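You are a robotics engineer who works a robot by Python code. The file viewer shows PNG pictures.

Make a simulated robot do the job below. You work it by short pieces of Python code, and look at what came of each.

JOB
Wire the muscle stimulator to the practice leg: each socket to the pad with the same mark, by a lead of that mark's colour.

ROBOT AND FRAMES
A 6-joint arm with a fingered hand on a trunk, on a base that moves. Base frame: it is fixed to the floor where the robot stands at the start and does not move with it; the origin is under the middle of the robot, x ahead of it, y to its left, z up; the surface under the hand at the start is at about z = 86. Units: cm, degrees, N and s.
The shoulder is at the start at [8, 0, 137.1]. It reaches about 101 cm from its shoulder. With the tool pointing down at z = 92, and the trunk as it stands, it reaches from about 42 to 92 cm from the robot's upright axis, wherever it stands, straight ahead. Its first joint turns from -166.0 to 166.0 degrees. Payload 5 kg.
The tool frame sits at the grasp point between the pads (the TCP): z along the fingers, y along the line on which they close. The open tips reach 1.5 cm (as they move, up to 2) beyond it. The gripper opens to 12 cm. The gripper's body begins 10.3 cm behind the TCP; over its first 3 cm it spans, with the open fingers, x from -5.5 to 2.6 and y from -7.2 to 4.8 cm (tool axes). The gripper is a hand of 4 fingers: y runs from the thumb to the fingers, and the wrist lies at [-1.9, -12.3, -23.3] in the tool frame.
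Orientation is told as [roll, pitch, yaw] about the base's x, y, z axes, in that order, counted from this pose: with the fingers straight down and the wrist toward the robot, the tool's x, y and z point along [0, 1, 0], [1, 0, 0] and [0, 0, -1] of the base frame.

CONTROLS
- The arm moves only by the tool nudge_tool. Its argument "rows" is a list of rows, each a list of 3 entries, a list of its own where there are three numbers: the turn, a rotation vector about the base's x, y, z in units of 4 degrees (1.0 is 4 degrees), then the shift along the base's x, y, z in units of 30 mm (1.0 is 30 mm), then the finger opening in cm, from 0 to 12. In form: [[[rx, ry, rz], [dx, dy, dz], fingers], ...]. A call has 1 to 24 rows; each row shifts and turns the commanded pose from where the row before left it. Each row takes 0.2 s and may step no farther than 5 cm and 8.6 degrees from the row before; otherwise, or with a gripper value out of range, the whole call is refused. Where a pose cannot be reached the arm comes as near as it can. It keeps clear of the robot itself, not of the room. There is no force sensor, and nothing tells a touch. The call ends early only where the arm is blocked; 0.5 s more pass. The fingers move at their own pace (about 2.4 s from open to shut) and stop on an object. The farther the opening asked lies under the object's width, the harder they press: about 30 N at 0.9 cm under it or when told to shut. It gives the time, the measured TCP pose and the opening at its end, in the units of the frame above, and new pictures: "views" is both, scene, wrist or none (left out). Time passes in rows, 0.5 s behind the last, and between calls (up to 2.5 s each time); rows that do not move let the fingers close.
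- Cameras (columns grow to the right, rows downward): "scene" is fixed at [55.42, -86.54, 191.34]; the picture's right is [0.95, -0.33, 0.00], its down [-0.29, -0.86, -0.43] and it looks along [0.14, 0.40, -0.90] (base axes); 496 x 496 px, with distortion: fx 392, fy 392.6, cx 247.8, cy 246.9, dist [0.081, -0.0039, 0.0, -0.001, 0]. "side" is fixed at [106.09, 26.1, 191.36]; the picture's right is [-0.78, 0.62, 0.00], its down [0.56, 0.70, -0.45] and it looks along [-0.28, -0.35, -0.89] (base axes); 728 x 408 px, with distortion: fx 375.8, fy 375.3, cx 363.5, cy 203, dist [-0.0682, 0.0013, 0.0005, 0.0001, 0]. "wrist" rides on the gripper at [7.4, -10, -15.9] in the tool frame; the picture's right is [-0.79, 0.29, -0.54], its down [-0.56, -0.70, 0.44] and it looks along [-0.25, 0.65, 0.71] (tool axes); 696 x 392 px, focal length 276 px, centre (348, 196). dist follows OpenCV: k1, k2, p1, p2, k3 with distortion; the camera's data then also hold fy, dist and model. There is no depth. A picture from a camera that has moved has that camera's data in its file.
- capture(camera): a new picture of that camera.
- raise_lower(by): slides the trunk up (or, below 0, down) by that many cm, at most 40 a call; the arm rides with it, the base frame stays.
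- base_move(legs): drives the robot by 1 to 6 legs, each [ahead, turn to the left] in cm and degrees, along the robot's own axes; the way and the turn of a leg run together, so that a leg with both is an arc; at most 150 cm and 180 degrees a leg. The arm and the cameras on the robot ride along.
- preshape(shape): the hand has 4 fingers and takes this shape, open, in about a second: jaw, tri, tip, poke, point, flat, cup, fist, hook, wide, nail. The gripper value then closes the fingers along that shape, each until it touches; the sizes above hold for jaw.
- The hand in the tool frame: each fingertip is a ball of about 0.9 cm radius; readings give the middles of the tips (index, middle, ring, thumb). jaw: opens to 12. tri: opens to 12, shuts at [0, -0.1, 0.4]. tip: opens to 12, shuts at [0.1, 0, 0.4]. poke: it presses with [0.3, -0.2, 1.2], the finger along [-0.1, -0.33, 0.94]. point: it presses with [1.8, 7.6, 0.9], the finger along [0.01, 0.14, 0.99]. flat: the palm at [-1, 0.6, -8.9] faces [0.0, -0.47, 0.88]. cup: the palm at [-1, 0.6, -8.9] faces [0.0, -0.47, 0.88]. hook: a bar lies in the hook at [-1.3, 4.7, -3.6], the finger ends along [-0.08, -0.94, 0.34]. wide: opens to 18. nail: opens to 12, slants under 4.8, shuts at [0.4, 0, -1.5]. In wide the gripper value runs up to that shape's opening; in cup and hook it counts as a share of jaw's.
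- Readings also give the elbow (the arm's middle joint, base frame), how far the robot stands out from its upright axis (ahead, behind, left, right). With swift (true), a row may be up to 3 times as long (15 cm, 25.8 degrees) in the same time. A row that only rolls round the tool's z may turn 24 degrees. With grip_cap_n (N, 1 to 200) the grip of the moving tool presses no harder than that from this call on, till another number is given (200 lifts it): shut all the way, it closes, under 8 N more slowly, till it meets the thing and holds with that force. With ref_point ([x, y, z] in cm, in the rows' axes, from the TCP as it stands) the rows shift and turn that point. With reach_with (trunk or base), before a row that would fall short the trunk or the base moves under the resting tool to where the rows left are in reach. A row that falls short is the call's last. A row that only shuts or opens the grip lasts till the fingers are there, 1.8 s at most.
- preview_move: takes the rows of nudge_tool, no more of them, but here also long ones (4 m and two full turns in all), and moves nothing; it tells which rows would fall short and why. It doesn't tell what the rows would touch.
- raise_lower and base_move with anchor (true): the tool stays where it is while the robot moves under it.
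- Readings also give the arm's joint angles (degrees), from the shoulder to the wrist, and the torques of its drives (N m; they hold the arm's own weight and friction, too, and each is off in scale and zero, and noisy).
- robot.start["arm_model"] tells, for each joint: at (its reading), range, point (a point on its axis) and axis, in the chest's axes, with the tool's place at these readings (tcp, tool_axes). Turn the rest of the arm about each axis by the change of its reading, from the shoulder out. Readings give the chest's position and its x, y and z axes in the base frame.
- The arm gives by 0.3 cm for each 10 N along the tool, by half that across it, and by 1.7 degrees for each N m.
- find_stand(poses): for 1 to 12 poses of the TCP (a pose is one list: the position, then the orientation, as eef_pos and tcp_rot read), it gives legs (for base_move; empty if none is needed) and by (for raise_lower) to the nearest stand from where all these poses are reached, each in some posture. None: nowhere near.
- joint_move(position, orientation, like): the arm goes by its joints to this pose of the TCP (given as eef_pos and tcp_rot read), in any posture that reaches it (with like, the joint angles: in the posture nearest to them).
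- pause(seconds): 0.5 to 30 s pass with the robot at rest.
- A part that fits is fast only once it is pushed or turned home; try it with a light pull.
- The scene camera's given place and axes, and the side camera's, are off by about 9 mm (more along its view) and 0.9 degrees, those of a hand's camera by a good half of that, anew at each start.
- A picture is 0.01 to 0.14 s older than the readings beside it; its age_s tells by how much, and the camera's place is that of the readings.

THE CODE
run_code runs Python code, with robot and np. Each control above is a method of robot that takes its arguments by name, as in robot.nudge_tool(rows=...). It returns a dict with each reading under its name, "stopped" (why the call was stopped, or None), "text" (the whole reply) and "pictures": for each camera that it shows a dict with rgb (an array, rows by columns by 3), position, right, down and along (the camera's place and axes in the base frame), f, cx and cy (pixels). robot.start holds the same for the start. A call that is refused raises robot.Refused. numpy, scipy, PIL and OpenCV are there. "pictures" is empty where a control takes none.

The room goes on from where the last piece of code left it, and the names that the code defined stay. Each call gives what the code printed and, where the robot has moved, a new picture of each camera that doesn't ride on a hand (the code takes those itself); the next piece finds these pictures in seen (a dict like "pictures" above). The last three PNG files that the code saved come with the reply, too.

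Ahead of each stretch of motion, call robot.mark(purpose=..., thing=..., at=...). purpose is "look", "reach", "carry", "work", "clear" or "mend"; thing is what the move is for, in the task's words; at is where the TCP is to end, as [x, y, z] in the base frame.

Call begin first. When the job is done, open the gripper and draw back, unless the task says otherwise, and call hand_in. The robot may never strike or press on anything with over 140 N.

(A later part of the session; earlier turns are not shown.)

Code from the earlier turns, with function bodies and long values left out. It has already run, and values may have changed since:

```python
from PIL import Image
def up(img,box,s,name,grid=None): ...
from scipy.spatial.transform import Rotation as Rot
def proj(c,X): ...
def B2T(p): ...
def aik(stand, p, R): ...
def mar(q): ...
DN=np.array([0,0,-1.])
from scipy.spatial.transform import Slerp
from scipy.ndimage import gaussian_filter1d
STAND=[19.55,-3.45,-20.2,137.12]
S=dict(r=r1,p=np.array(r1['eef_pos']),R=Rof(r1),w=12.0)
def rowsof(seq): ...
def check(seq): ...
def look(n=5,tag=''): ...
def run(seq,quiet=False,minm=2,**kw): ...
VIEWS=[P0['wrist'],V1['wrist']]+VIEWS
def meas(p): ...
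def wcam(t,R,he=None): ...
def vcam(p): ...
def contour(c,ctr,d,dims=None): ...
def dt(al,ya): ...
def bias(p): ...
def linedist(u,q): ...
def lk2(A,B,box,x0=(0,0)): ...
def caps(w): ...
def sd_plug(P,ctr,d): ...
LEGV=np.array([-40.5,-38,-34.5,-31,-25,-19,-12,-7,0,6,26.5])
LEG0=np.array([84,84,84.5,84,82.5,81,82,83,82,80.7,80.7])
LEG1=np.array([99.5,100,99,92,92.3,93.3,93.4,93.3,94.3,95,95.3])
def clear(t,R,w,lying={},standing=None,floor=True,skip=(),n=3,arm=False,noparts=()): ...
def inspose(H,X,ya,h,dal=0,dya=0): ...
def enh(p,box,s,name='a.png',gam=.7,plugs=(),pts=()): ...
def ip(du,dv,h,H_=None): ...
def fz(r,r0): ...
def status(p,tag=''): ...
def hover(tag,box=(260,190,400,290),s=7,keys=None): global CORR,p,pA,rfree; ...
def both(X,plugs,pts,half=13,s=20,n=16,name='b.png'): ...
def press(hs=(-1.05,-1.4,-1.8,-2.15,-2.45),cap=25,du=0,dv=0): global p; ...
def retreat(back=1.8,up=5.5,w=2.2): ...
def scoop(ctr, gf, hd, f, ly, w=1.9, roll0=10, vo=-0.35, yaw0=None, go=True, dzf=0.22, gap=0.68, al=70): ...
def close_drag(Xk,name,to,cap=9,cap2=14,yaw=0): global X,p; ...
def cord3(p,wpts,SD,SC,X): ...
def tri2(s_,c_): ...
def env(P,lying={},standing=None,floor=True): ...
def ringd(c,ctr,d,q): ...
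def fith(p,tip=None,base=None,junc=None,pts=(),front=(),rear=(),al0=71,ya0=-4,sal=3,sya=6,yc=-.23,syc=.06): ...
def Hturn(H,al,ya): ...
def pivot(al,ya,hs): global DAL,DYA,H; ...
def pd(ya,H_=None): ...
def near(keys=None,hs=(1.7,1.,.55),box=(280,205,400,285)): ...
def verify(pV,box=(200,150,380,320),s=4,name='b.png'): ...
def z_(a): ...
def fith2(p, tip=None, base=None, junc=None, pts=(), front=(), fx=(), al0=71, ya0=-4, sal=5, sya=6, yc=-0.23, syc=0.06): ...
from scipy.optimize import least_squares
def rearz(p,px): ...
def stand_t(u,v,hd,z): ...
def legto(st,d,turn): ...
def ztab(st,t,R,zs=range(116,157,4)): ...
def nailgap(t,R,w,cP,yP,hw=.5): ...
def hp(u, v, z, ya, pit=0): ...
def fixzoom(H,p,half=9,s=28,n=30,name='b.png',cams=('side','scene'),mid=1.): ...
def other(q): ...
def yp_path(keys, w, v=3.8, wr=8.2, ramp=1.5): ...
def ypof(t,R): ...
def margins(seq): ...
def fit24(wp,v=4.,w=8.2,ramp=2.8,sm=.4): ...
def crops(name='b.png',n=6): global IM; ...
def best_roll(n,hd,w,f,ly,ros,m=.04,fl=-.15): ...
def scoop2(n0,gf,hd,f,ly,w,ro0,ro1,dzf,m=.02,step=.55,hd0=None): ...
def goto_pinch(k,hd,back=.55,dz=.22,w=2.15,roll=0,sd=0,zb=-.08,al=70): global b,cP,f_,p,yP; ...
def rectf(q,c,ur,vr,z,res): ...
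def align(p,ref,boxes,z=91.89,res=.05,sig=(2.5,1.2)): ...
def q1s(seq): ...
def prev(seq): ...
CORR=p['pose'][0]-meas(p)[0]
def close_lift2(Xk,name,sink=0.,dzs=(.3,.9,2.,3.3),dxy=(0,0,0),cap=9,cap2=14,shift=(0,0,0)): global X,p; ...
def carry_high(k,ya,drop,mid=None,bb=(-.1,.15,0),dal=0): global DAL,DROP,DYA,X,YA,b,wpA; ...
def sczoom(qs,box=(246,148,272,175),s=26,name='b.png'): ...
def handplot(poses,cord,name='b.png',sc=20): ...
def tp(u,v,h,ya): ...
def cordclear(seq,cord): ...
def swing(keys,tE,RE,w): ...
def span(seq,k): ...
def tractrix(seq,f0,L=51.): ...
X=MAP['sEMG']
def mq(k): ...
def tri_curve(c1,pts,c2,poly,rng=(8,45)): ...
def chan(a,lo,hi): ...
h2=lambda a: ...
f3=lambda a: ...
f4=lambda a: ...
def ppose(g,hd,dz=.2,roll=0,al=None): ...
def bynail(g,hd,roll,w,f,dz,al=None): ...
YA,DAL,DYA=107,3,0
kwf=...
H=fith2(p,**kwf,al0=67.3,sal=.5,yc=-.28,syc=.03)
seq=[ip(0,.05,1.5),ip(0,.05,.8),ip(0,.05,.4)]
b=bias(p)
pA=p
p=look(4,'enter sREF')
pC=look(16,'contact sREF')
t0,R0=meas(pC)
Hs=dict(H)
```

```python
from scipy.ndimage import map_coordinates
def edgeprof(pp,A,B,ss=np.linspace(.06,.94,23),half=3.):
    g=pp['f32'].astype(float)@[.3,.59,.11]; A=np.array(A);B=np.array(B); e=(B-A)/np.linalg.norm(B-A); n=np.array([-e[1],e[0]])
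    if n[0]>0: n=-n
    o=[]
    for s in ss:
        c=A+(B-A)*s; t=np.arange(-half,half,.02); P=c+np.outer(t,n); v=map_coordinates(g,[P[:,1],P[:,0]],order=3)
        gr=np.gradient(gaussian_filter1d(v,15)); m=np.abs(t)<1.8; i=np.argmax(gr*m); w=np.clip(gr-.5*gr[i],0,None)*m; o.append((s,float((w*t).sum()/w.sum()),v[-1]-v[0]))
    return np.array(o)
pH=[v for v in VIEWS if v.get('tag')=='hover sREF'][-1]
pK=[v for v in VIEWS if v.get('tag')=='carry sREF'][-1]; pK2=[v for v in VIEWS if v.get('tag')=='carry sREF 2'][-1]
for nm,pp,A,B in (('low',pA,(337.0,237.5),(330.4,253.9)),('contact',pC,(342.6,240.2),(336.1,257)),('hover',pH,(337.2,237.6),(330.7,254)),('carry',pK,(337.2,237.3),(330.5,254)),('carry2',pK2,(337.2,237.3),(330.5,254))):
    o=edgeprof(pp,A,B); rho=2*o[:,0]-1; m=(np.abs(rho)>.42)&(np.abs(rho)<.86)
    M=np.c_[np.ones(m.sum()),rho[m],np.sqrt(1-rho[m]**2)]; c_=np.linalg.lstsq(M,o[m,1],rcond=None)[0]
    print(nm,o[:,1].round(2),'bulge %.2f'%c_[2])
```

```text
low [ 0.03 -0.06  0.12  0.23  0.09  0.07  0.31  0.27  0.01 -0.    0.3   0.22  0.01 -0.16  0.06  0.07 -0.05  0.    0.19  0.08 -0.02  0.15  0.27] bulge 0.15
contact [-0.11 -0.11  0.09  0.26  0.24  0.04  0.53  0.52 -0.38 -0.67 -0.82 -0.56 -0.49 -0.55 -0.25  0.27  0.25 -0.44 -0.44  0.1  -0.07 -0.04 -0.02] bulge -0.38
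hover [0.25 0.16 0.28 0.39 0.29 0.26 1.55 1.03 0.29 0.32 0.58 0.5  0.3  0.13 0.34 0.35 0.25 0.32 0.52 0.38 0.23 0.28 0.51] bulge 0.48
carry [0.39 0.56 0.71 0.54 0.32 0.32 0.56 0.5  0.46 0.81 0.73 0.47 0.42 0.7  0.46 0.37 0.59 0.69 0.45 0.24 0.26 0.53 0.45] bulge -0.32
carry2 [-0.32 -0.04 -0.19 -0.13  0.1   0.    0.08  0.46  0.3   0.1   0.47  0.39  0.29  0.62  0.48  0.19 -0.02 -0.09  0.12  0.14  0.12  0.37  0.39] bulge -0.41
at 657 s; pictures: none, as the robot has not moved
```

```python
c0=wcam(np.zeros(3),np.eye(3))
for al in (67.3,70,73):
    Hx=fith2(pA,**kwf,al0=al,sal=.1,yc=-.28,syc=.03); ray=Hx['c']+1.37*Hx['d']-c0['t']; print(al,'face elev',np.degrees(np.arcsin(ray@Hx['d']/np.linalg.norm(ray))))
ray=B2T(X-vcam(pC)['t']); ray[2]=0; ray/=np.linalg.norm(ray); print(ray)
robot.mark(purpose='mend',thing='green lead, plug into socket REF',at=[float(x) for x in ip(0,0,0)[0]])
du,dv=.27*ray[0],.03+.27*ray[1]
r=run([ip(0,.03,-.1),ip(du*.5,.03+(dv-.03)*.5,.05),ip(du,dv,.05)])
p=look(6,'unloaded sREF'); t0,R0=status(p,'unloaded')
enh(p,(295,210,400,285),10,gam=.7,plugs=[(t0+R0@H['c'],R0@H['d'])],pts=[X])
```

```text
in hand [ 0.4  -0.26 -0.67 67.3   1.6 ] sd [0.03 0.03 0.05 0.1  0.5 ] tip [ 2.93 -0.19  0.39] worst 2.5 back 0.32 off 0.78 tip-hole [-0.01 -0.04  0.41] dir [-0.04 -0.02 -1.  ] [-0.5 -0.7 -0.5 -0.6 -0.5  1.2  1.8  1.9 -2.5  0.8  0.7 -0.4 -0.  -0.   0.3 -0.   0.9]
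67.3 face elev 2.285492352669092
in hand [ 0.4  -0.27 -0.69 70.    0.02] sd [0.03 0.03 0.05 0.1  0.49] tip [ 2.98 -0.27  0.25] worst 2.7 back 0.28 off 0.79 tip-hole [-0.12 -0.16  0.42] dir [-0.08 -0.06 -1.  ] [-0.6 -0.7 -0.6 -0.6 -0.4  1.4  1.9  2.  -2.7  0.7  0.5 -0.4  0.1  0.1  0.3 -0.   0.7]
70 face elev -0.8615351501297518
in hand [ 0.4  -0.28 -0.7  73.   -1.72] sd [0.03 0.03 0.05 0.1  0.47] tip [ 3.03 -0.36  0.1 ] worst 3.2 back 0.24 off 0.79 tip-hole [-0.24 -0.29  0.45] dir [-0.12 -0.1  -0.99] [-0.7 -0.8 -0.7 -0.5 -0.3  1.6  2.   2.1 -3.2  0.5  0.3 -0.5  0.3  0.2  0.3 -0.   0.4]
73 face elev -4.345272603827482
[0.68 0.73 0.  ]
t 657.9 tab [107.91 -20.58  94.66] err [-0.01 -0.18  0.01] [-0.09 -0.17  0.2 ] w 0.15 tips [0.42, 0.89, -1.26] [0.23, -1.37, -1.57] trunk 123.43
unloaded tip-hole [0.17 0.17 0.07] F [-0.   0.1 -0.2] w 0.15 slip [4.68 3.08]
at 658 s; pictures: scene, side, a.png
```

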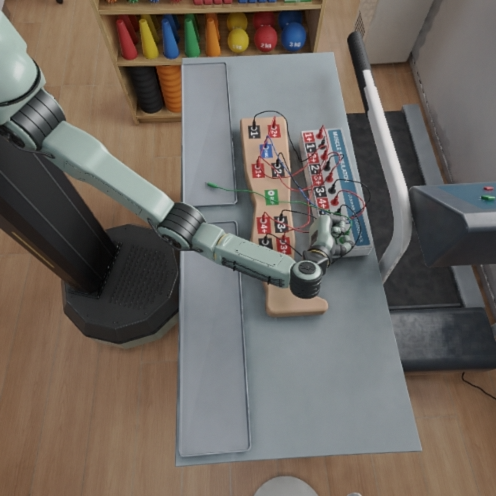

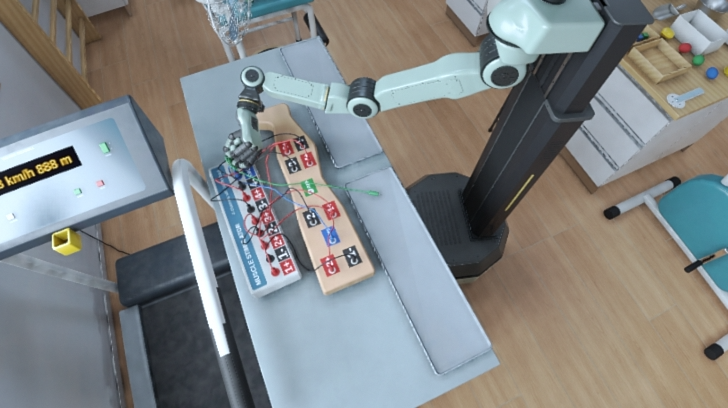

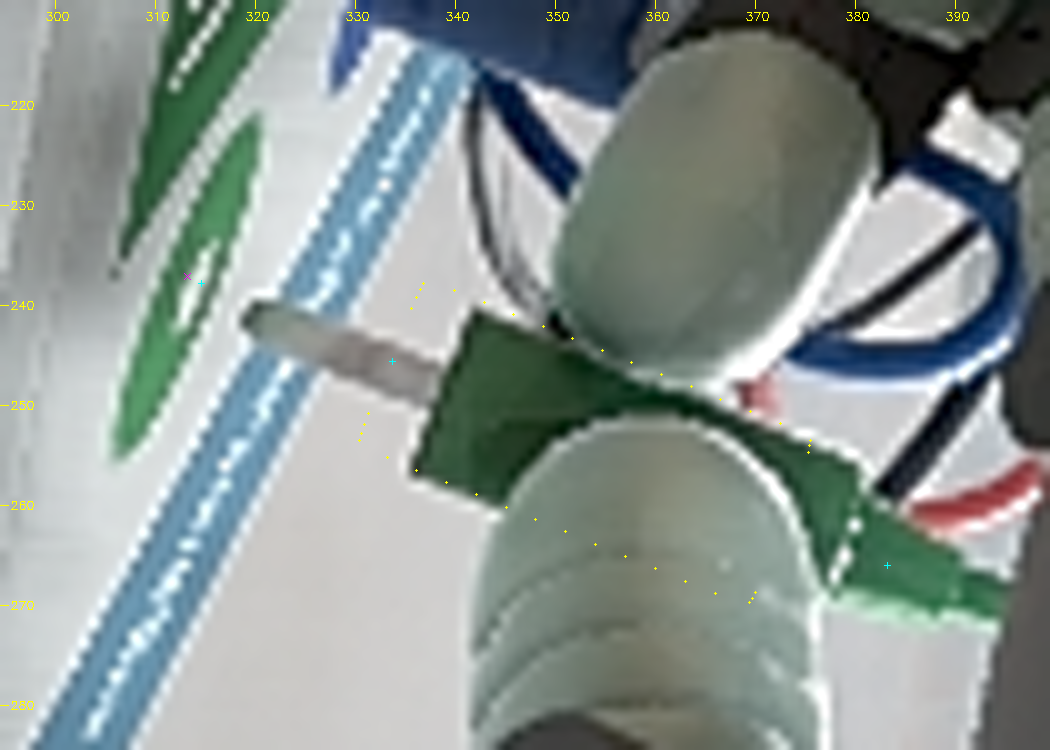

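```python
p=look(16,'unloaded sREF b'); t0,R0=meas(p); p['pose']=(t0+CORR,R0)
enh(p,(303,225,348,265),22,name='a.png',gam=.8)
enh(p,(358,243,400,280),23,name='b.png',gam=.8)
```

```text
at 658 s; pictures: a.png, b.png
```

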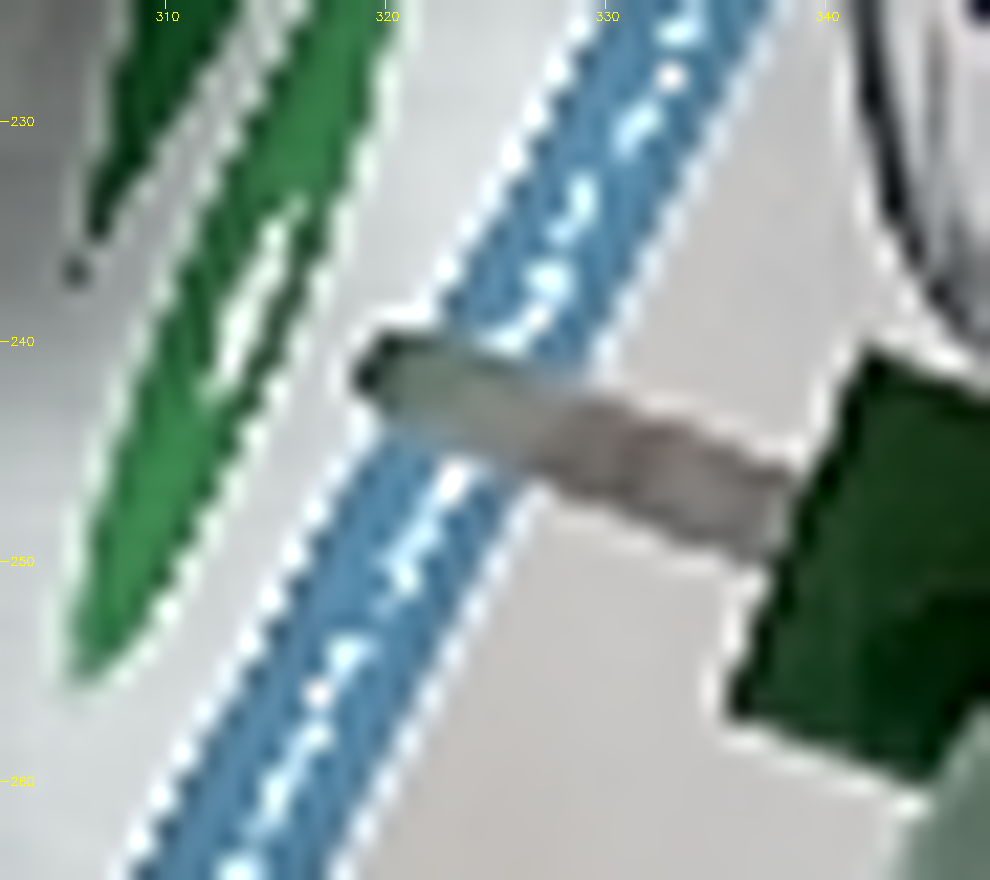

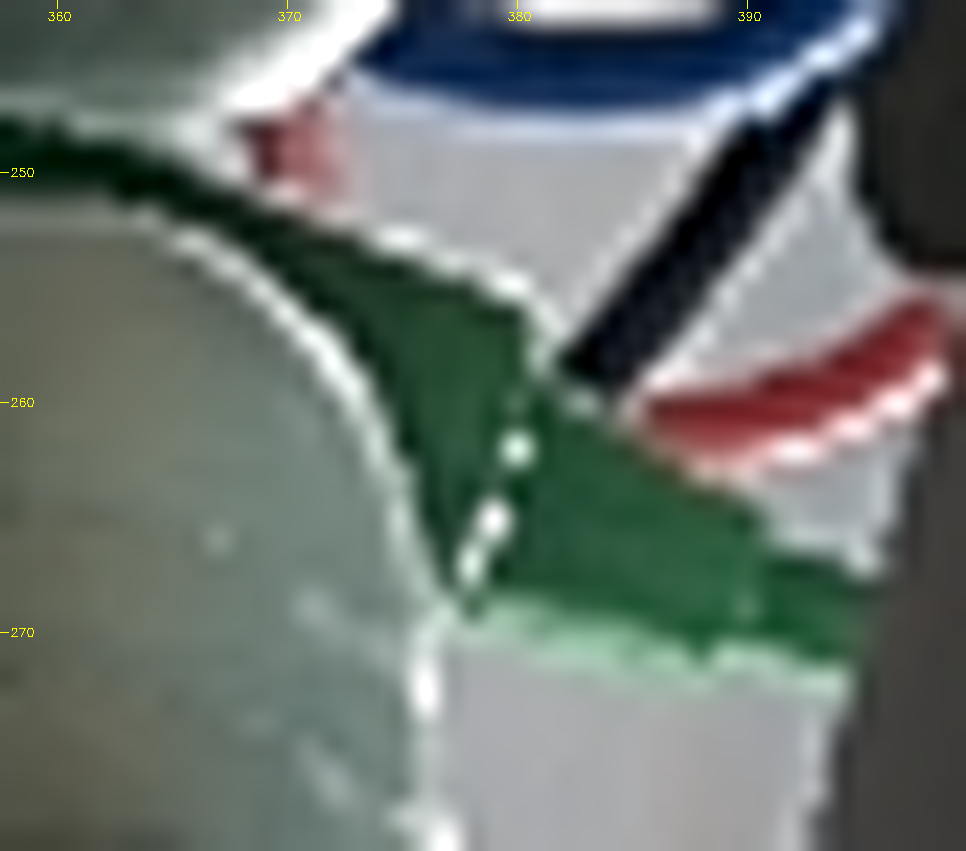

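```python
def fith3(p,tip,base,junc,pts,front,rear,al0=70,sal=8,yc=-.28,syc=.05):
    c0=wcam(np.zeros(3),np.eye(3)); x=np.r_[.1,-.3,-.8,al0,0]; t0,R0=p['pose']
    def rs(y):
        d=dt(*y[3:]); u=contour(c0,y[:3],d)[0]; pin=y[:3]+d*((np.array([.4,0,-1.5])-y[:3])@d); r=[[linedist(u,q)/.3 for q in pts]]
        for q,s_,sg in((junc,-2.2,1.),(tip,2.75,.4),(base,1.37,.5)): r.append((proj(c0,y[:3]+d*s_)[0]-q)/sg)
        r.append(ringd(c0,y[:3]+1.37*d,d,front)/.3); r.append(ringd(c0,y[:3]-1.37*d,d,rear)/.3)
        r.append([(pin[1]-yc)/syc,(y[3]-al0)/sal]); return np.concatenate(r)
    s=least_squares(rs,x,loss='soft_l1'); x=s.x; d=dt(*x[3:]); sd=np.sqrt(np.diag(np.linalg.inv(s.jac.T@s.jac)))
    out=dict(c=x[:3],d=d,al=x[3],ya=x[4],tip=x[:3]+d*2.75); pin=(x[:3]-[.4,-.2,-1.52]); out['back']=pin@d
    print(x,'sd',sd,'cost %.1f back %.2f off %.2f'%(s.cost,pin@d,np.linalg.norm(pin-d*(pin@d))),'tip-hole',B2T(t0+R0@out['tip']-X),'dir',B2T(R0@d),s.fun.round(1)); return out
kw3=dict(tip=(318.5,241.3),base=(338.3,248.5),junc=(390.4,268.3),pts=[(345,241.5),(348,242.8),(370,251.8),(378,255.1),(338,257.8),(343,259.8)],front=np.array([(340.5,243),(337.2,251.7),(336,254.5)]),rear=np.array([(380.7,258.3),(380.0,262.0),(379.0,265.1),(378.0,267.1)]))
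for al in (64,67,70,73,76): fith3(p,**kw3,al0=al,sal=.1)
H3=fith3(p,**kw3)
```

```text
[ 0.09 -0.41 -0.95 64.01  3.14] sd [0.04 0.06 0.08 0.1  0.69] cost 10.5 back -0.04 off 0.68 tip-hole [0.23 0.13 0.47] dir [ 0.01  0.03 -1.  ] [-0.  -0.3 -0.9 -1.2  1.6  1.7 -0.2  1.3  3.4 -0.6  1.4  0.7  0.6  0.3  0.5  0.4  1.1  1.3  0.6 -2.6  0.1]
[ 0.11 -0.41 -0.94 67.    1.39] sd [0.04 0.05 0.08 0.1  0.69] cost 8.5 back -0.05 off 0.68 tip-hole [0.11 0.   0.45] dir [-0.04 -0.02 -1.  ] [-0.1 -0.3 -0.8 -1.1  1.8  1.9 -0.8  1.   1.8 -1.1  0.6  0.4  0.6  0.   0.4  0.1  0.9  1.   0.3 -2.7  0. ]
[ 0.06 -0.35 -0.84 70.01 -0.45] sd [0.04 0.05 0.07 0.1  0.66] cost 6.8 back -0.08 off 0.77 tip-hole [ 0.09 -0.03  0.46] dir [-0.08 -0.07 -0.99] [-0.  -0.3 -0.8 -1.   1.6  1.7 -1.5  0.6  1.8 -1.   0.7  0.4  0.5  0.1  0.4  0.2  0.6  0.7  0.  -1.4  0.1]
[ 0.01 -0.28 -0.74 73.   -2.04] sd [0.03 0.04 0.05 0.1  0.57] cost 6.7 back -0.14 off 0.86 tip-hole [ 0.06 -0.05  0.48] dir [-0.12 -0.11 -0.99] [-0.1 -0.3 -0.5 -0.6  1.4  1.4 -2.1  0.4  2.7 -0.9  1.3  0.5  0.1  0.9  0.1  0.3  0.3  0.2  0.4 -0.2 -0. ]
[-0.02 -0.25 -0.69 75.99 -3.69] sd [0.03 0.04 0.06 0.1  0.52] cost 9.0 back -0.20 off 0.91 tip-hole [-0.   -0.11  0.52] dir [-0.16 -0.15 -0.98] [-0.2 -0.4 -0.3 -0.4  1.3  1.3 -2.8  0.2  3.5 -0.8  1.8  0.7  0.3  1.6  0.2  0.5  0.   0.2  0.7  0.4 -0.1]
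[ 0.03 -0.31 -0.79 71.42 -1.2 ] sd [0.05 0.06 0.09 1.91 1.2 ] cost 6.4 back -0.11 off 0.82 tip-hole [ 0.08 -0.03  0.47] dir [-0.1  -0.08 -0.99] [-0.1 -0.3 -0.6 -0.8  1.5  1.5 -1.8  0.5  2.3 -1.   1.   0.5  0.3  0.5  0.3  0.2  0.5  0.5  0.2 -0.6  0.2]
at 658 s; pictures: none, as the robot has not moved
```

```python
H=H3; b0=b; b=(np.zeros(3),np.eye(3))
for YA_ in (107,111):
  for dal in (2,4,6):
    for dya in (0,1.5):
        t,R=inspose(H,X,YA_,-1.4,dal,dya); print(YA_,dal,dya,clear(t,R,.25,{},n=3),B2T(wcam(t,R)['t']),round(mar(aik(STAND,t,R))))
b=b0
print(LEGV,LEG0,LEG1); Q,r_,nm=caps(.25); print([(Q[i].round(1).tolist(),r_[i]) for i in range(len(Q)) if nm[i]=='cam'])
```

```text
107 2 0 [(-1.18, 'leg', 'cam'), (0.32, 'stim', 'idx1'), (0.88, 'sEMG', 'idx1')] [ 94.22 -34.6   91.18] 13
107 2 1.5 [(-0.9, 'leg', 'cam'), (0.28, 'stim', 'idx1'), (0.86, 'sEMG', 'idx1')] [ 94.21 -34.58  91.43] 13
107 4 0 [(-0.55, 'leg', 'cam'), (0.34, 'stim', 'idx1'), (0.79, 'sEMG', 'idx1')] [ 94.26 -34.6   91.74] 14
107 4 1.5 [(-0.27, 'leg', 'cam'), (0.3, 'stim', 'idx1'), (0.77, 'sEMG', 'idx1')] [ 94.25 -34.56  91.99] 14
107 6 0 [(0.07, 'leg', 'cam'), (0.35, 'stim', 'idx1'), (0.7, 'sEMG', 'idx1')] [ 94.32 -34.59  92.3 ] 16
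107 6 1.5 [(0.32, 'stim', 'idx1'), (0.35, 'leg', 'cam'), (0.67, 'sEMG', 'idx1')] [ 94.31 -34.54  92.54] 16
111 2 0 [(-1.18, 'leg', 'cam'), (0.32, 'stim', 'idx1'), (1.12, 'sEMG', 'idx1')] [ 95.19 -35.45  91.18] 6
111 2 1.5 [(-0.9, 'leg', 'cam'), (0.28, 'stim', 'idx1'), (1.1, 'sEMG', 'idx1')] [ 95.19 -35.43  91.43] 7
111 4 0 [(-0.55, 'leg', 'cam'), (0.34, 'stim', 'idx1'), (1.03, 'sEMG', 'idx1')] [ 95.24 -35.44  91.74] 8
111 4 1.5 [(-0.27, 'leg', 'cam'), (0.3, 'stim', 'idx1'), (1.01, 'sEMG', 'idx1')] [ 95.22 -35.41  91.99] 8
111 6 0 [(0.07, 'leg', 'cam'), (0.35, 'stim', 'idx1'), (0.93, 'sEMG', 'idx1')] [ 95.3  -35.43  92.3 ] 9
111 6 1.5 [(0.32, 'stim', 'idx1'), (0.35, 'leg', 'cam'), (0.91, 'sEMG', 'idx1')] [ 95.28 -35.39  92.54] 10
[-40.5 -38.  -34.5 -31.  -25.  -19.  -12.   -7.    0.    6.   26.5] [84.  84.  84.5 84.  82.5 81.  82.  83.  82.  80.7 80.7] [ 99.5 100.   99.   92.   92.3  93.3  93.4  93.3  94.3  95.   95.3]
[([7.8, -11.1, -17.1], np.float64(1.5)), ([8.0, -11.4, -17.5], np.float64(1.3166666666666667)), ([8.1, -11.8, -17.8], np.float64(1.1333333333333333)), ([8.2, -12.1, -18.2], np.float64(0.95))]
at 658 s; pictures: none, as the robot has not moved
```

```python
b=bias(p); print(B2T(b[0])); pA=p; rfree=p['r']; DAL,DYA=5.3,1.3
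robot.mark(purpose='work',thing='green lead, plug into socket REF',at=[float(x) for x in ip(0,0,-1.4)[0]])
seq=[ip(.03,.1,h) for h in (.35,.1,-.1,-.3)]
print([np.round(np.r_[np.linalg.norm(a)*4,np.linalg.norm(c)*3],2) for a,c,_ in rowsof(seq)])
r=run(seq,grip_cap_n=19)
p=look(6,'enter sREF 2'); t0,R0=meas(p); t0=t0+CORR; p['pose']=(t0,R0)
print(B2T(t0+R0@H['tip']-X),fz(p['r'],rfree),lk2(pA['f32'],p['f32'],(337,241,346,254)))
enh(p,(305,220,385,280),13,gam=.7,plugs=[(t0+R0@H['c'],R0@H['d'])],pts=[X])
```

```text
[-0.11  0.05  0.12]
[array([2.22, 0.13]), array([0.  , 0.25]), array([0. , 0.2]), array([0. , 0.2])]
t 659.3 tab [107.73 -20.51  93.99] err [-0.11 -0.14  0.07] [-0.02 -0.17  0.3 ] w 0.1 tips [0.62, 0.87, -1.33] [0.23, -1.37, -1.57] trunk 123.43
[-0.05  0.06 -0.28] [-0.1  0.   1.9] [0.03 0.77]
at 660 s; pictures: scene, side, a.png
```

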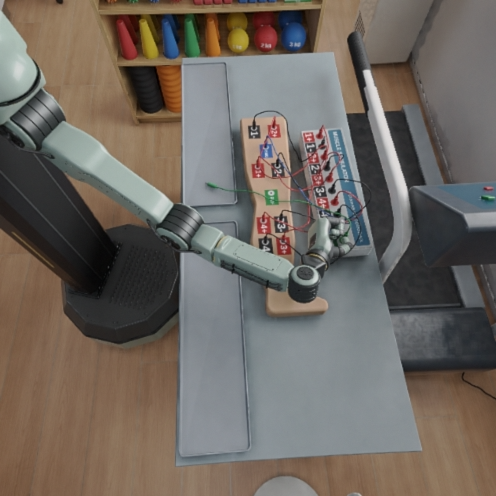

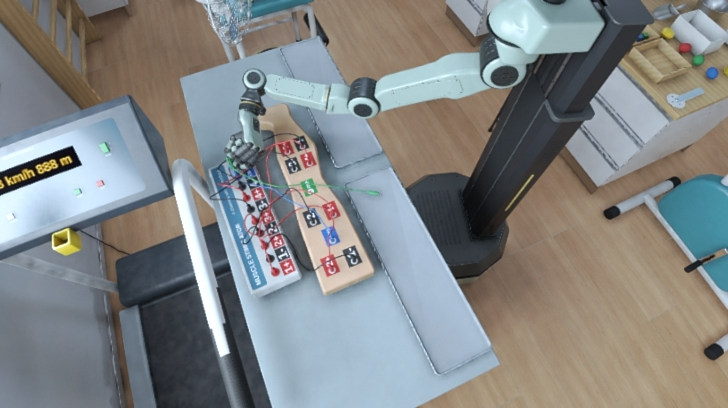

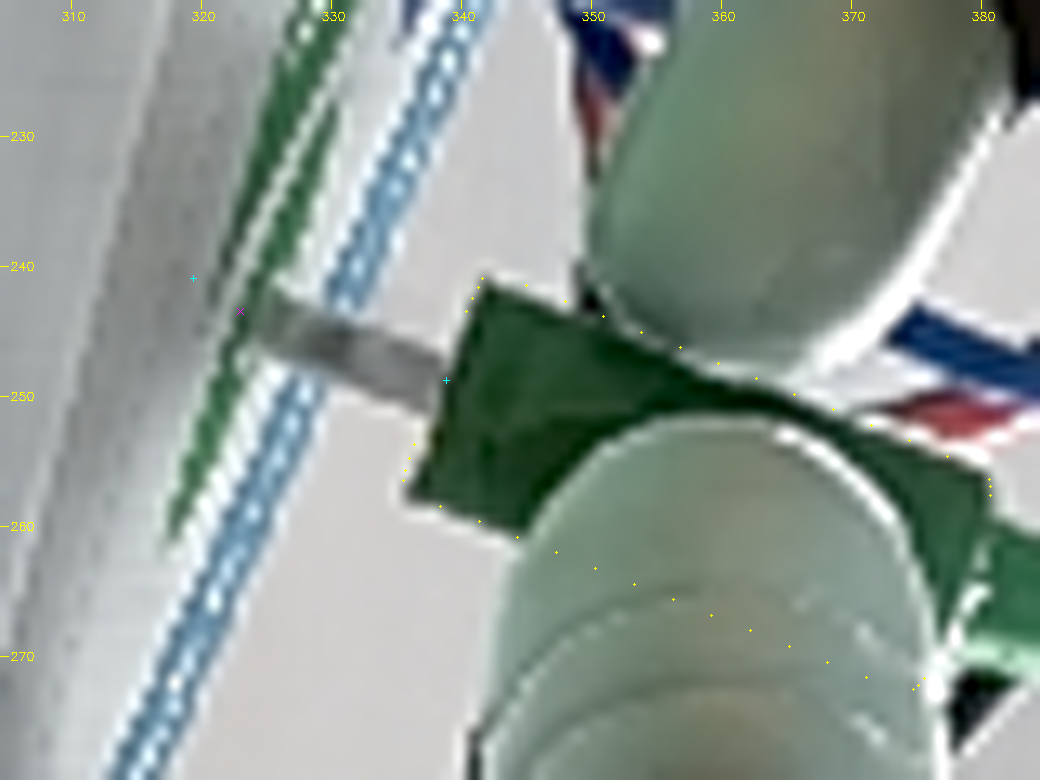

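```python
H1=H; A0=ip(.03,.1,-.3)
H=Hturn(H1,64.5,.6); DAL=DYA=0
seq=[]
for f,h in ((.35,-.55),(.7,-.85),(1,-1.15),(1,-1.4)):
    t,R,_=ip(.04,.1,h); t0_,R0_,_=ip(.04,.1,-.3)
    seq.append((t+(1-f)*(A0[0]-t0_),Slerp([0,1],Rot.from_matrix([A0[1],R]))(f).as_matrix(),0.))
print([np.round(np.r_[np.linalg.norm(a)*4,np.linalg.norm(c)*3],2) for a,c,_ in rowsof(seq)], clear(*inspose(H,X,YA,-1.2),.2,{},n=3))
r=run(seq,grip_cap_n=24)
p=look(6,'press sREF 1'); t0,R0=meas(p); t0=t0+CORR; p['pose']=(t0,R0)
print(B2T(t0+R0@H['tip']-X),fz(p['r'],rfree),lk2(pA['f32'],p['f32'],(337,241,346,254)),clear(t0,R0,.2,{},n=3))
enh(p,(315,220,395,280),13,gam=.7,plugs=[(X+[0,0,1.37],DN)],pts=[X])
```

```text
[array([0.59, 0.27]), array([0.59, 0.32]), array([0.51, 0.31]), array([0.  , 0.25])] [(0.54, 'stim', 'idx1'), (0.91, 'leg', 'cam'), (0.95, 'sEMG', 'idx1')]
t 660.8 tab [107.61 -20.57  93.35] err [-0.02 -0.07  0.54] [ 0.13 -0.35 -0.1 ] w 0.06 tips [0.55, 0.89, -1.42] [0.05, -1.38, -1.47] trunk 123.18
[ 0.02  0.21 -0.9 ] [0.1 0.3 7.2] [1.2  2.14] [(0.81, 'sEMG', 'idx1'), (0.84, 'stim', 'idx1'), (1.06, 'leg', 'cam')]
at 661 s; pictures: scene, side, a.png
```

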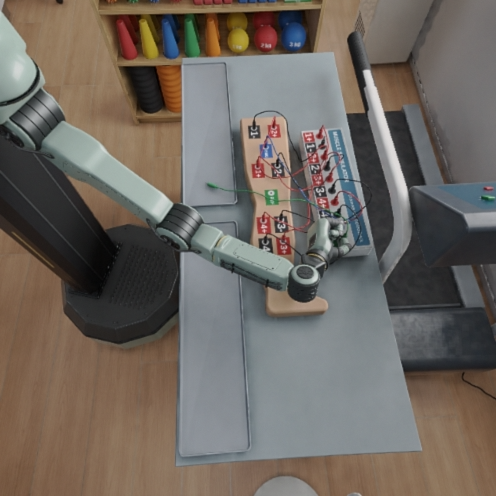

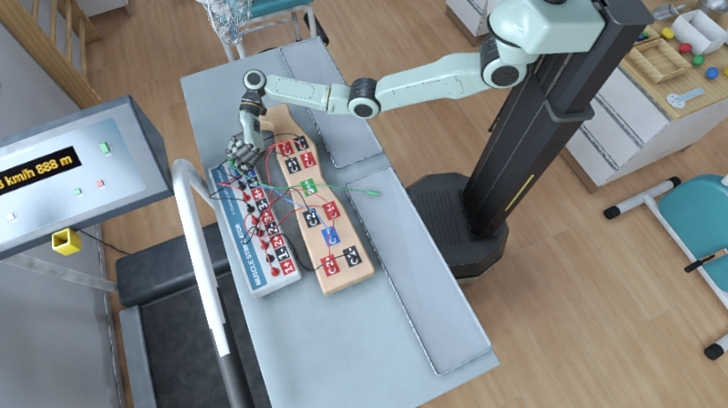

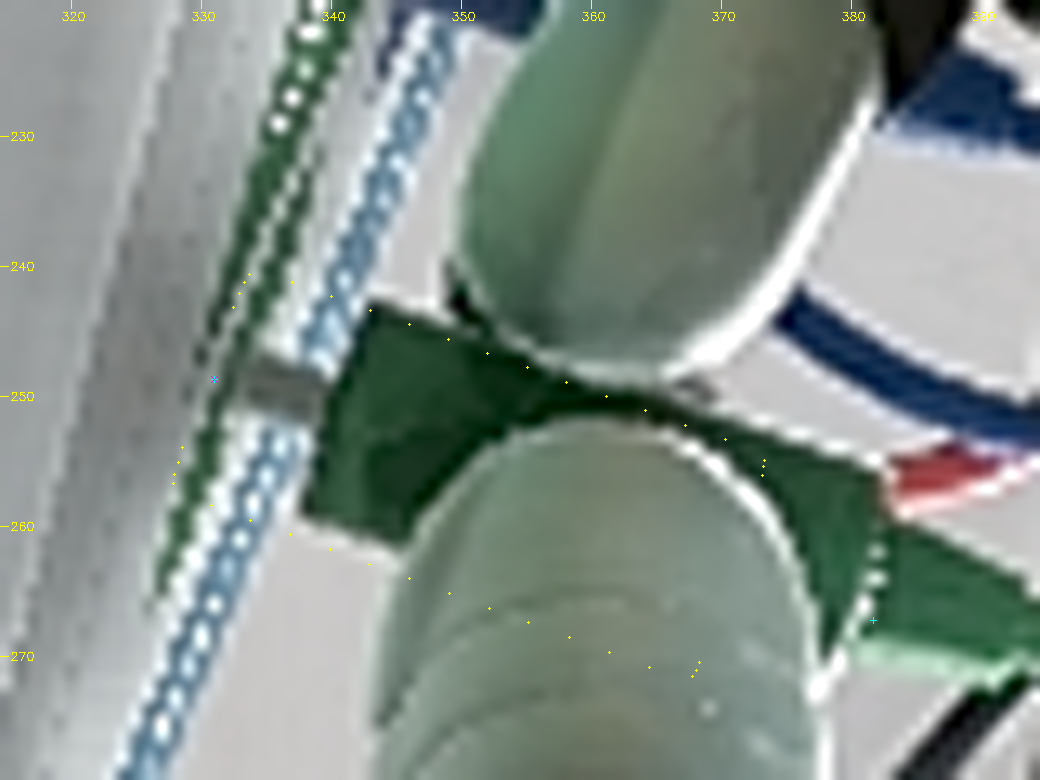

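```python
def Hnom(al,ya,back,off,y=-.27):
    d=dt(al,ya); n=np.array([-np.cos(np.radians(al)),0,np.sin(np.radians(al))]); c=np.array([.4,y,-1.52])+off*n+back*d
    return dict(c=c,d=d,al=al,ya=ya,tip=c+2.75*d,back=back)
Hold=H; H=Hnom(65,-1,.58,.62)
tq,Rq,_=ip(0,.12,-.8); print(B2T(tq-S['p']),np.degrees(Rot.from_matrix(Rq@S['R'].T).magnitude()))
for w in (1.4,1.7,2.0):
    print(w,clear(*inspose(H,X,YA,-.8),w,{},n=2),clear(t0,R0,w,{},n=2))
    Q,r_,nm=caps(w); t_,R_=inspose(H,X,YA,-.8); P=t_+Q@R_.T; d=sd_plug(P,X+[0,0,1.95],DN)-r_; print('   to plug',[(str(n_),round(float(d[nm==n_].min()),2)) for n_ in np.unique(nm) if d[nm==n_].min()<1])
```

```text
[0.15 0.04 1.22] 1.6763006154940803
1.4 [(0.69, 'sEMG', 'idx1'), (1.46, 'leg', 'cam')] [(0.71, 'sEMG', 'idx1'), (0.83, 'stim', 'idx1')]
   to plug [('idx1', 0.46), ('th1', 0.1)]
1.7 [(0.64, 'sEMG', 'idx1'), (1.46, 'leg', 'cam')] [(0.68, 'sEMG', 'idx1'), (0.83, 'stim', 'idx1')]
   to plug [('idx1', 0.62), ('th1', 0.19)]
2.0 [(0.61, 'sEMG', 'idx1'), (1.46, 'leg', 'cam')] [(0.64, 'sEMG', 'idx1'), (0.83, 'stim', 'idx1')]
   to plug [('idx1', 0.77), ('mid', 0.97), ('th1', 0.28)]
at 661 s; pictures: none, as the robot has not moved
```

```python
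robot.mark(purpose='mend',thing='green lead, plug in socket REF: take it higher',at=[float(x) for x in tq])
p0=S['p']+[0,0,.5]; R=S['R']
r=run([(p0,R,0.),(p0,R,1.8),(p0,R,1.8),((p0+tq)/2,Rq,1.8),(tq,Rq,1.8)])
p=look(4,'regrip open'); t0,R0=meas(p); t0=t0+CORR; p['pose']=(t0,R0)
print(B2T(t0+R0@H['tip']-X))
enh(p,(305,210,400,285),11,gam=.7,plugs=[(X+[0,0,1.95],DN)],pts=[X])
```

```text
t 663.0 tab [107.62 -20.66  94.07] err [-0.15 -0.21  0.05] [ 0.04 -0.38 -0.1 ] w 1.99 tips [0.34, 1.89, -1.51] [0.31, -1.94, -1.6] trunk 123.24
[-0.1   0.12 -0.76]
at 663 s; pictures: scene, side, a.png
```

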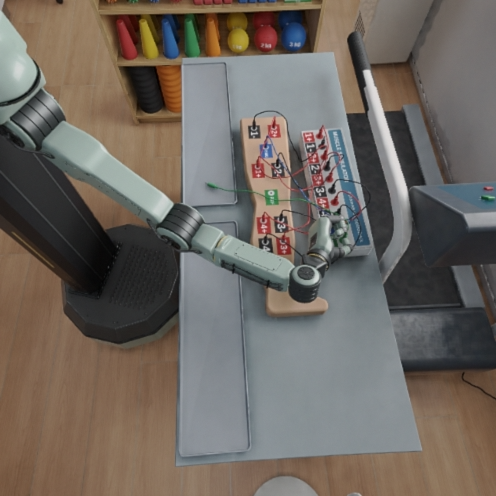

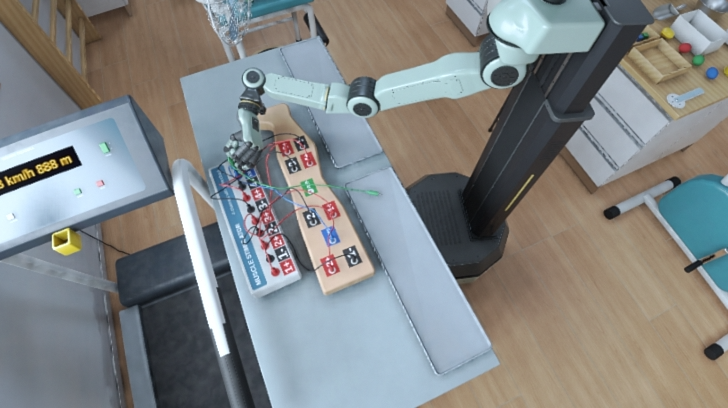

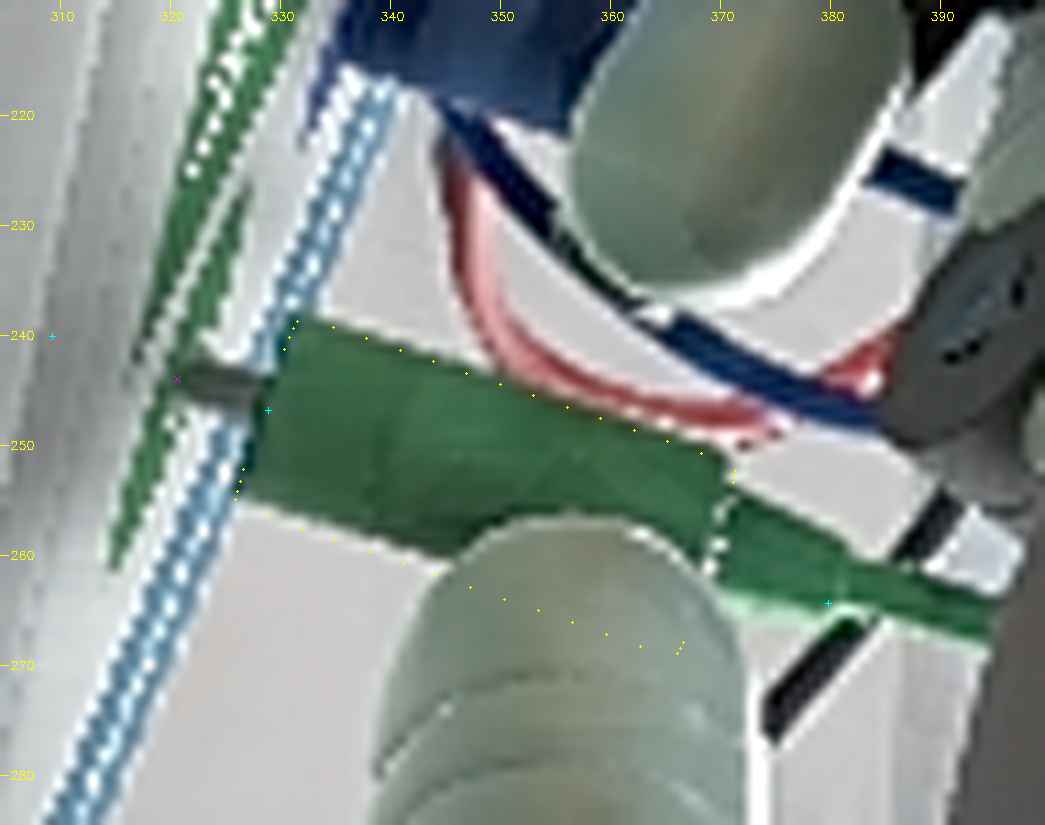

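```python
b=bias(p); rfree=p['r']; print(B2T(b[0]))
robot.mark(purpose='work',thing='green lead, plug into socket REF',at=[float(x) for x in ip(0,0,-1.4)[0]])
q=ip(0,.12,-.78)
r=run([(q[0],q[1],1.8),q,q],grip_cap_n=14)
pA=look(2,'regripped')
if r['width']>.15:
    press(hs=(-1.05,-1.4,-1.8,-2.15,-2.45,-2.7),cap=27,du=0,dv=.12)
else:
    enh(pA,(305,210,400,285),11,gam=.7)
```

```text
[-0.21  0.03  0.17]
t 664.6 tab [107.85 -20.59  94.1 ] err [-0.03 -0.15  0.1 ] [ 0.23 -0.07  0.07] w 0.37 tips [0.52, 1.02, -1.33] [0.34, -1.48, -1.54] trunk 123.24
t 666.3 tab [107.83 -20.61  92.74] err [-0.06 -0.18  0.66] [ 0.1  -0.32 -0.03] w 0.09 tips [0.49, 0.99, -1.35] [-0.01, -1.36, -1.59] trunk 123.22
 tip-hole [ 0.08  0.11 -2.12] F [-0.8 -0.2  8.6] w 0.09 slip [1.74 2.  ]
at 666 s; pictures: scene, side, a.png
```

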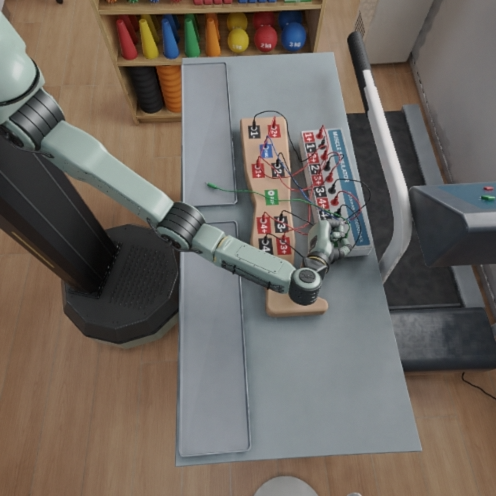

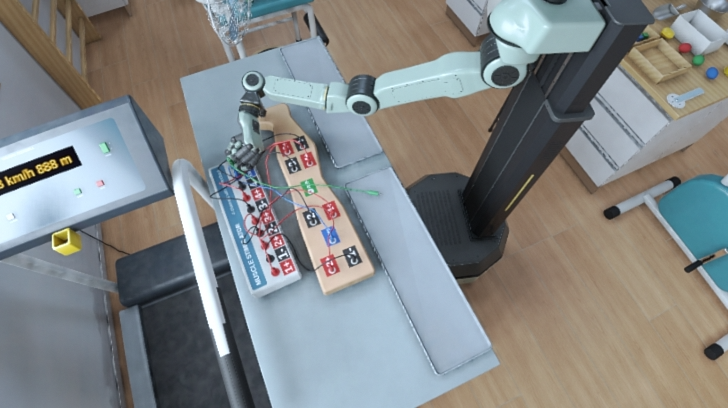

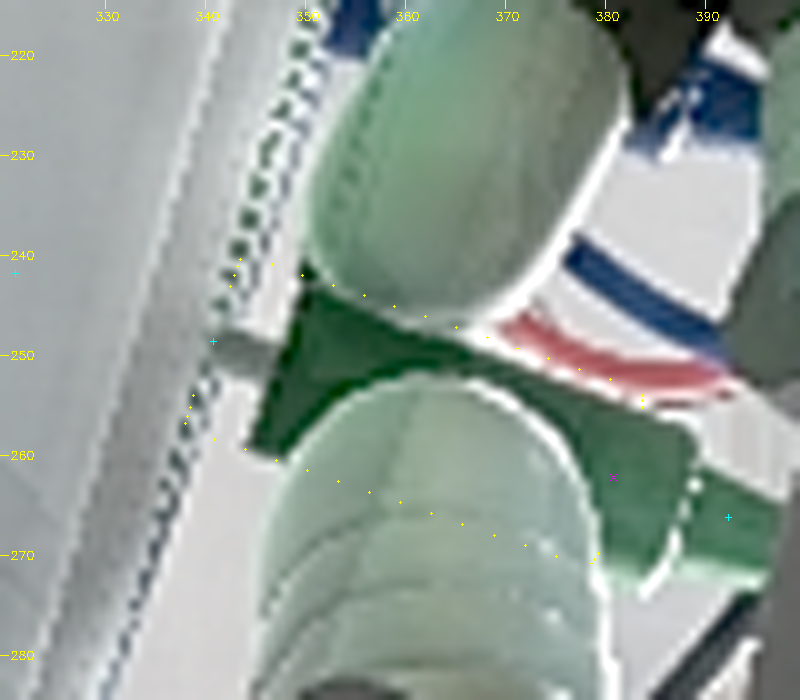

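```python
pS=p
idx=[i for i,v in enumerate(VIEWS) if v.get('tag')=='pressed']
for i in idx:
    v=VIEWS[i]; r_=v['r']; print(i,r_['time_s'],B2T(r_['eef_pos']),'err',B2T(np.array(r_['eef_pos'])-v['cmd'][0]),'w',r_['width'],r_['fingertips'][0],r_['fingertips'][3],'|',VIEWS[i-1].get('tag'),VIEWS[i-1]['r']['width'])
sel=[i for i in idx if B2T(VIEWS[i]['r']['eef_pos'])[0]>100][-9:]
ims=[up(VIEWS[i]['rgb'],(325,220,400,285),6,None,2) for i in sel]
while len(ims)%3: ims.append(ims[0]*0)
Image.fromarray(np.vstack([np.hstack(ims[i:i+3]) for i in range(0,len(ims),3)])).save('a.png'); print(sel)
```

```text
65 130.3 [106.14   8.05  91.92] err [ 0.01 -0.19  0.36] w 0.38 [0.56, 0.97, -1.47] [0.27, -1.24, -1.69] | entered2 0.64
71 136.6 [106.4    8.77  92.22] err [ 0.04 -0.    0.55] w 0.45 [0.44, 1.04, -1.39] [0.18, -1.48, -1.64] | regrip 0.6
87 167.1 [106.99   4.6   93.55] err [-0.07 -0.19  0.61] w 0.21 [0.54, 1.0, -1.29] [0.08, -1.28, -1.72] | entered 0.36
100 188.6 [92.03  6.04 92.55] err [-0.15  0.14  0.71] w 0.34 [0.4, 1.03, -1.46] [-0.01, -1.31, -1.74] | entered2 0.35
113 218.7 [107.08   0.44  93.36] err [-0.31 -0.01  0.95] w 0.13 [0.53, 1.01, -1.4] [0.1, -1.29, -1.76] | entered 0.34
124 243.3 [ 91.1  -20.45  92.61] err [-0.22  0.05  0.6 ] w 0.25 [0.51, 0.81, -1.51] [0.16, -1.25, -1.73] | pivoted 0.32
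135 277.8 [106.05  11.49  93.22] err [-0.34  0.19  1.  ] w 0.21 [0.57, 0.98, -1.37] [0.03, -1.31, -1.65] | entered 0.42
151 299.5 [85.57 21.67 92.31] err [-0.3   0.12  0.81] w 0.09 [0.67, 0.89, -1.25] [0.15, -1.34, -1.78] | deeper 0.28
152 300.2 [85.46 21.63 92.05] err [-0.4   0.07  0.9 ] w 0.05 [0.49, 0.97, -1.32] [0.08, -1.18, -1.67] | pressed 0.09
165 324.6 [ 90.92 -13.3   92.76] err [-0.36  0.14  0.59] w 0.21 [0.55, 1.02, -1.42] [-0.06, -1.29, -1.66] | entered 0.34
177 350.8 [107.21  -3.71  93.73] err [-0.32  0.28  0.57] w 0.19 [0.45, 1.02, -1.41] [0.15, -1.3, -1.69] | entered 0.32
192 377.3 [ 86.01 -13.36  92.66] err [-0.13  0.18  0.66] w 0.17 [0.56, 1.08, -1.38] [0.06, -1.31, -1.65] | entered 0.34
204 404.0 [107.32  -7.88  93.51] err [-0.41  0.26  0.69] w 0.14 [0.45, 1.05, -1.46] [0.08, -1.31, -1.62] | entered 0.36
217 432.7 [ 86.01 -19.81  92.37] err [-0.01 -0.26  0.89] w 0.16 [0.45, 1.05, -1.38] [0.09, -1.44, -1.68] | deeper 0.33
229 459.4 [107.56 -12.16  93.39] err [-0.08 -0.07  0.96] w 0.26 [0.43, 1.05, -1.4] [0.1, -1.34, -1.69] | entered 0.34
253 500.2 [85.41  6.11 92.11] err [-0.13  0.    0.75] w 0.0 [0.47, 0.89, -1.25] [-0.17, -1.25, -1.57] | deeper 0.02
265 528.0 [106.09  15.85  93.61] err [0.02 0.09 1.19] w 0.15 [0.5, 1.03, -1.41] [0.1, -1.23, -1.74] | entered 0.28
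280 554.4 [89.02 14.07 92.35] err [-0.1  -0.09  0.77] w 0.15 [0.59, 1.01, -1.41] [0.05, -1.2, -1.63] | entered 0.2
296 588.3 [107.62 -16.58  93.28] err [ 0.17 -0.06  0.84] w 0.19 [0.53, 0.97, -1.29] [0.1, -1.27, -1.73] | deeper 0.26
326 666.3 [107.83 -20.61  92.74] err [-0.06 -0.18  0.66] w 0.09 [0.49, 0.99, -1.35] [-0.01, -1.36, -1.59] | regripped 0.37
[87, 113, 135, 177, 204, 229, 265, 296, 326]
at 666 s; pictures: a.png
```

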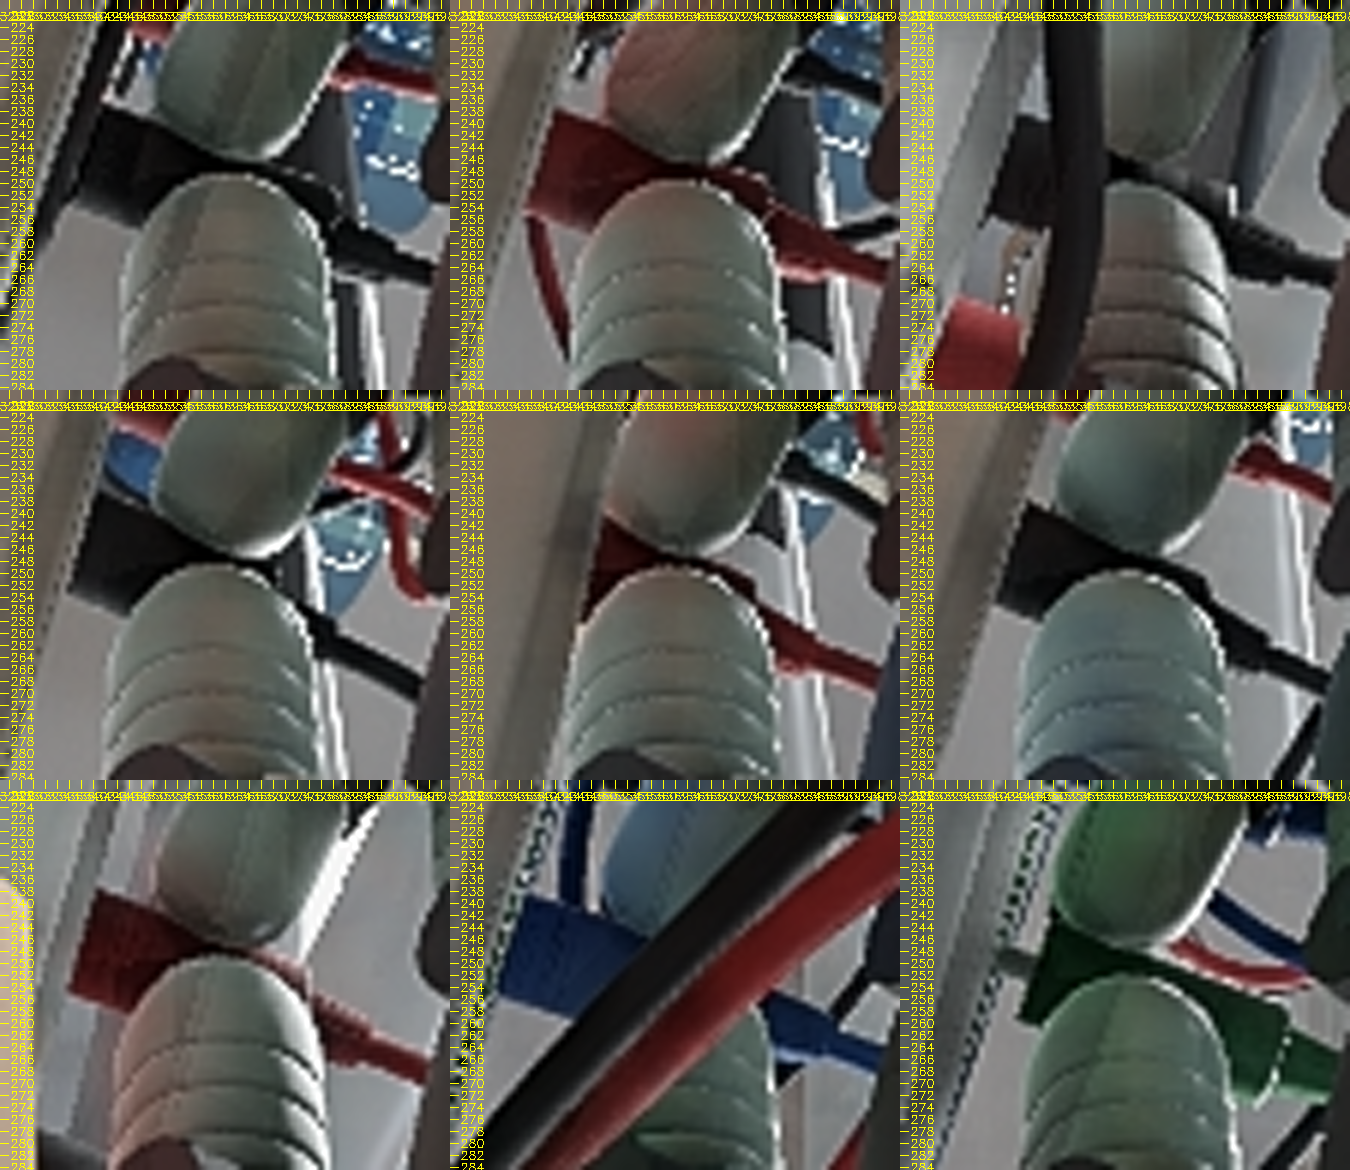

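```python
H=Hnom(65,-1,.72,.38)
tq,Rq,_=ip(0,.12,-.95); print(B2T(tq-S['p']))
for w in (2.0,2.2):
    Q,r_,nm=caps(w); t_,R_=inspose(H,X,YA,-.95); P=t_+Q@R_.T; d=sd_plug(P,X+[0,0,1.8],DN)-r_; print(w,clear(t_,R_,w,{},n=2),[(str(n_),round(float(d[nm==n_].min()),2)) for n_ in np.unique(nm) if d[nm==n_].min()<1])
robot.mark(purpose='mend',thing='green lead, plug in socket REF: take it higher and deeper',at=[float(x) for x in tq])
p0=S['p']+[0,0,.6]; R=S['R']; pm=p0*[1,1,0]+[0,0,(p0[2]+tq[2])/2+.2]
r=run([(p0,R,0.),(p0,R,2.1),(p0,R,2.1),(pm,Rq,2.1),(tq,Rq,2.1)])
p=look(4,'regrip open 2'); t0,R0=meas(p); t0=t0+CORR; p['pose']=(t0,R0)
print(B2T(t0+R0@H['tip']-X))
enh(p,(305,210,400,285),11,gam=.7,plugs=[(X+[0,0,1.8],DN)],pts=[X])
```

```text
[0.23 0.07 1.89]
2.0 [(0.38, 'sEMG', 'idx1'), (1.45, 'leg', 'cam')] [('idx1', 0.73), ('mid', 0.81), ('th1', 0.21)]
2.2 [(0.36, 'sEMG', 'idx1'), (1.45, 'leg', 'cam')] [('idx1', 0.83), ('mid', 0.7), ('th1', 0.27)]
t 668.4 tab [107.99 -20.52  94.02] err [-0.13 -0.15  0.05] [ 0.11 -0.    0.07] w 2.21 tips [0.42, 2.04, -1.52] [0.27, -2.11, -1.64] trunk 123.27
[-0.06  0.19 -0.97]
at 668 s; pictures: scene, side, a.png
```

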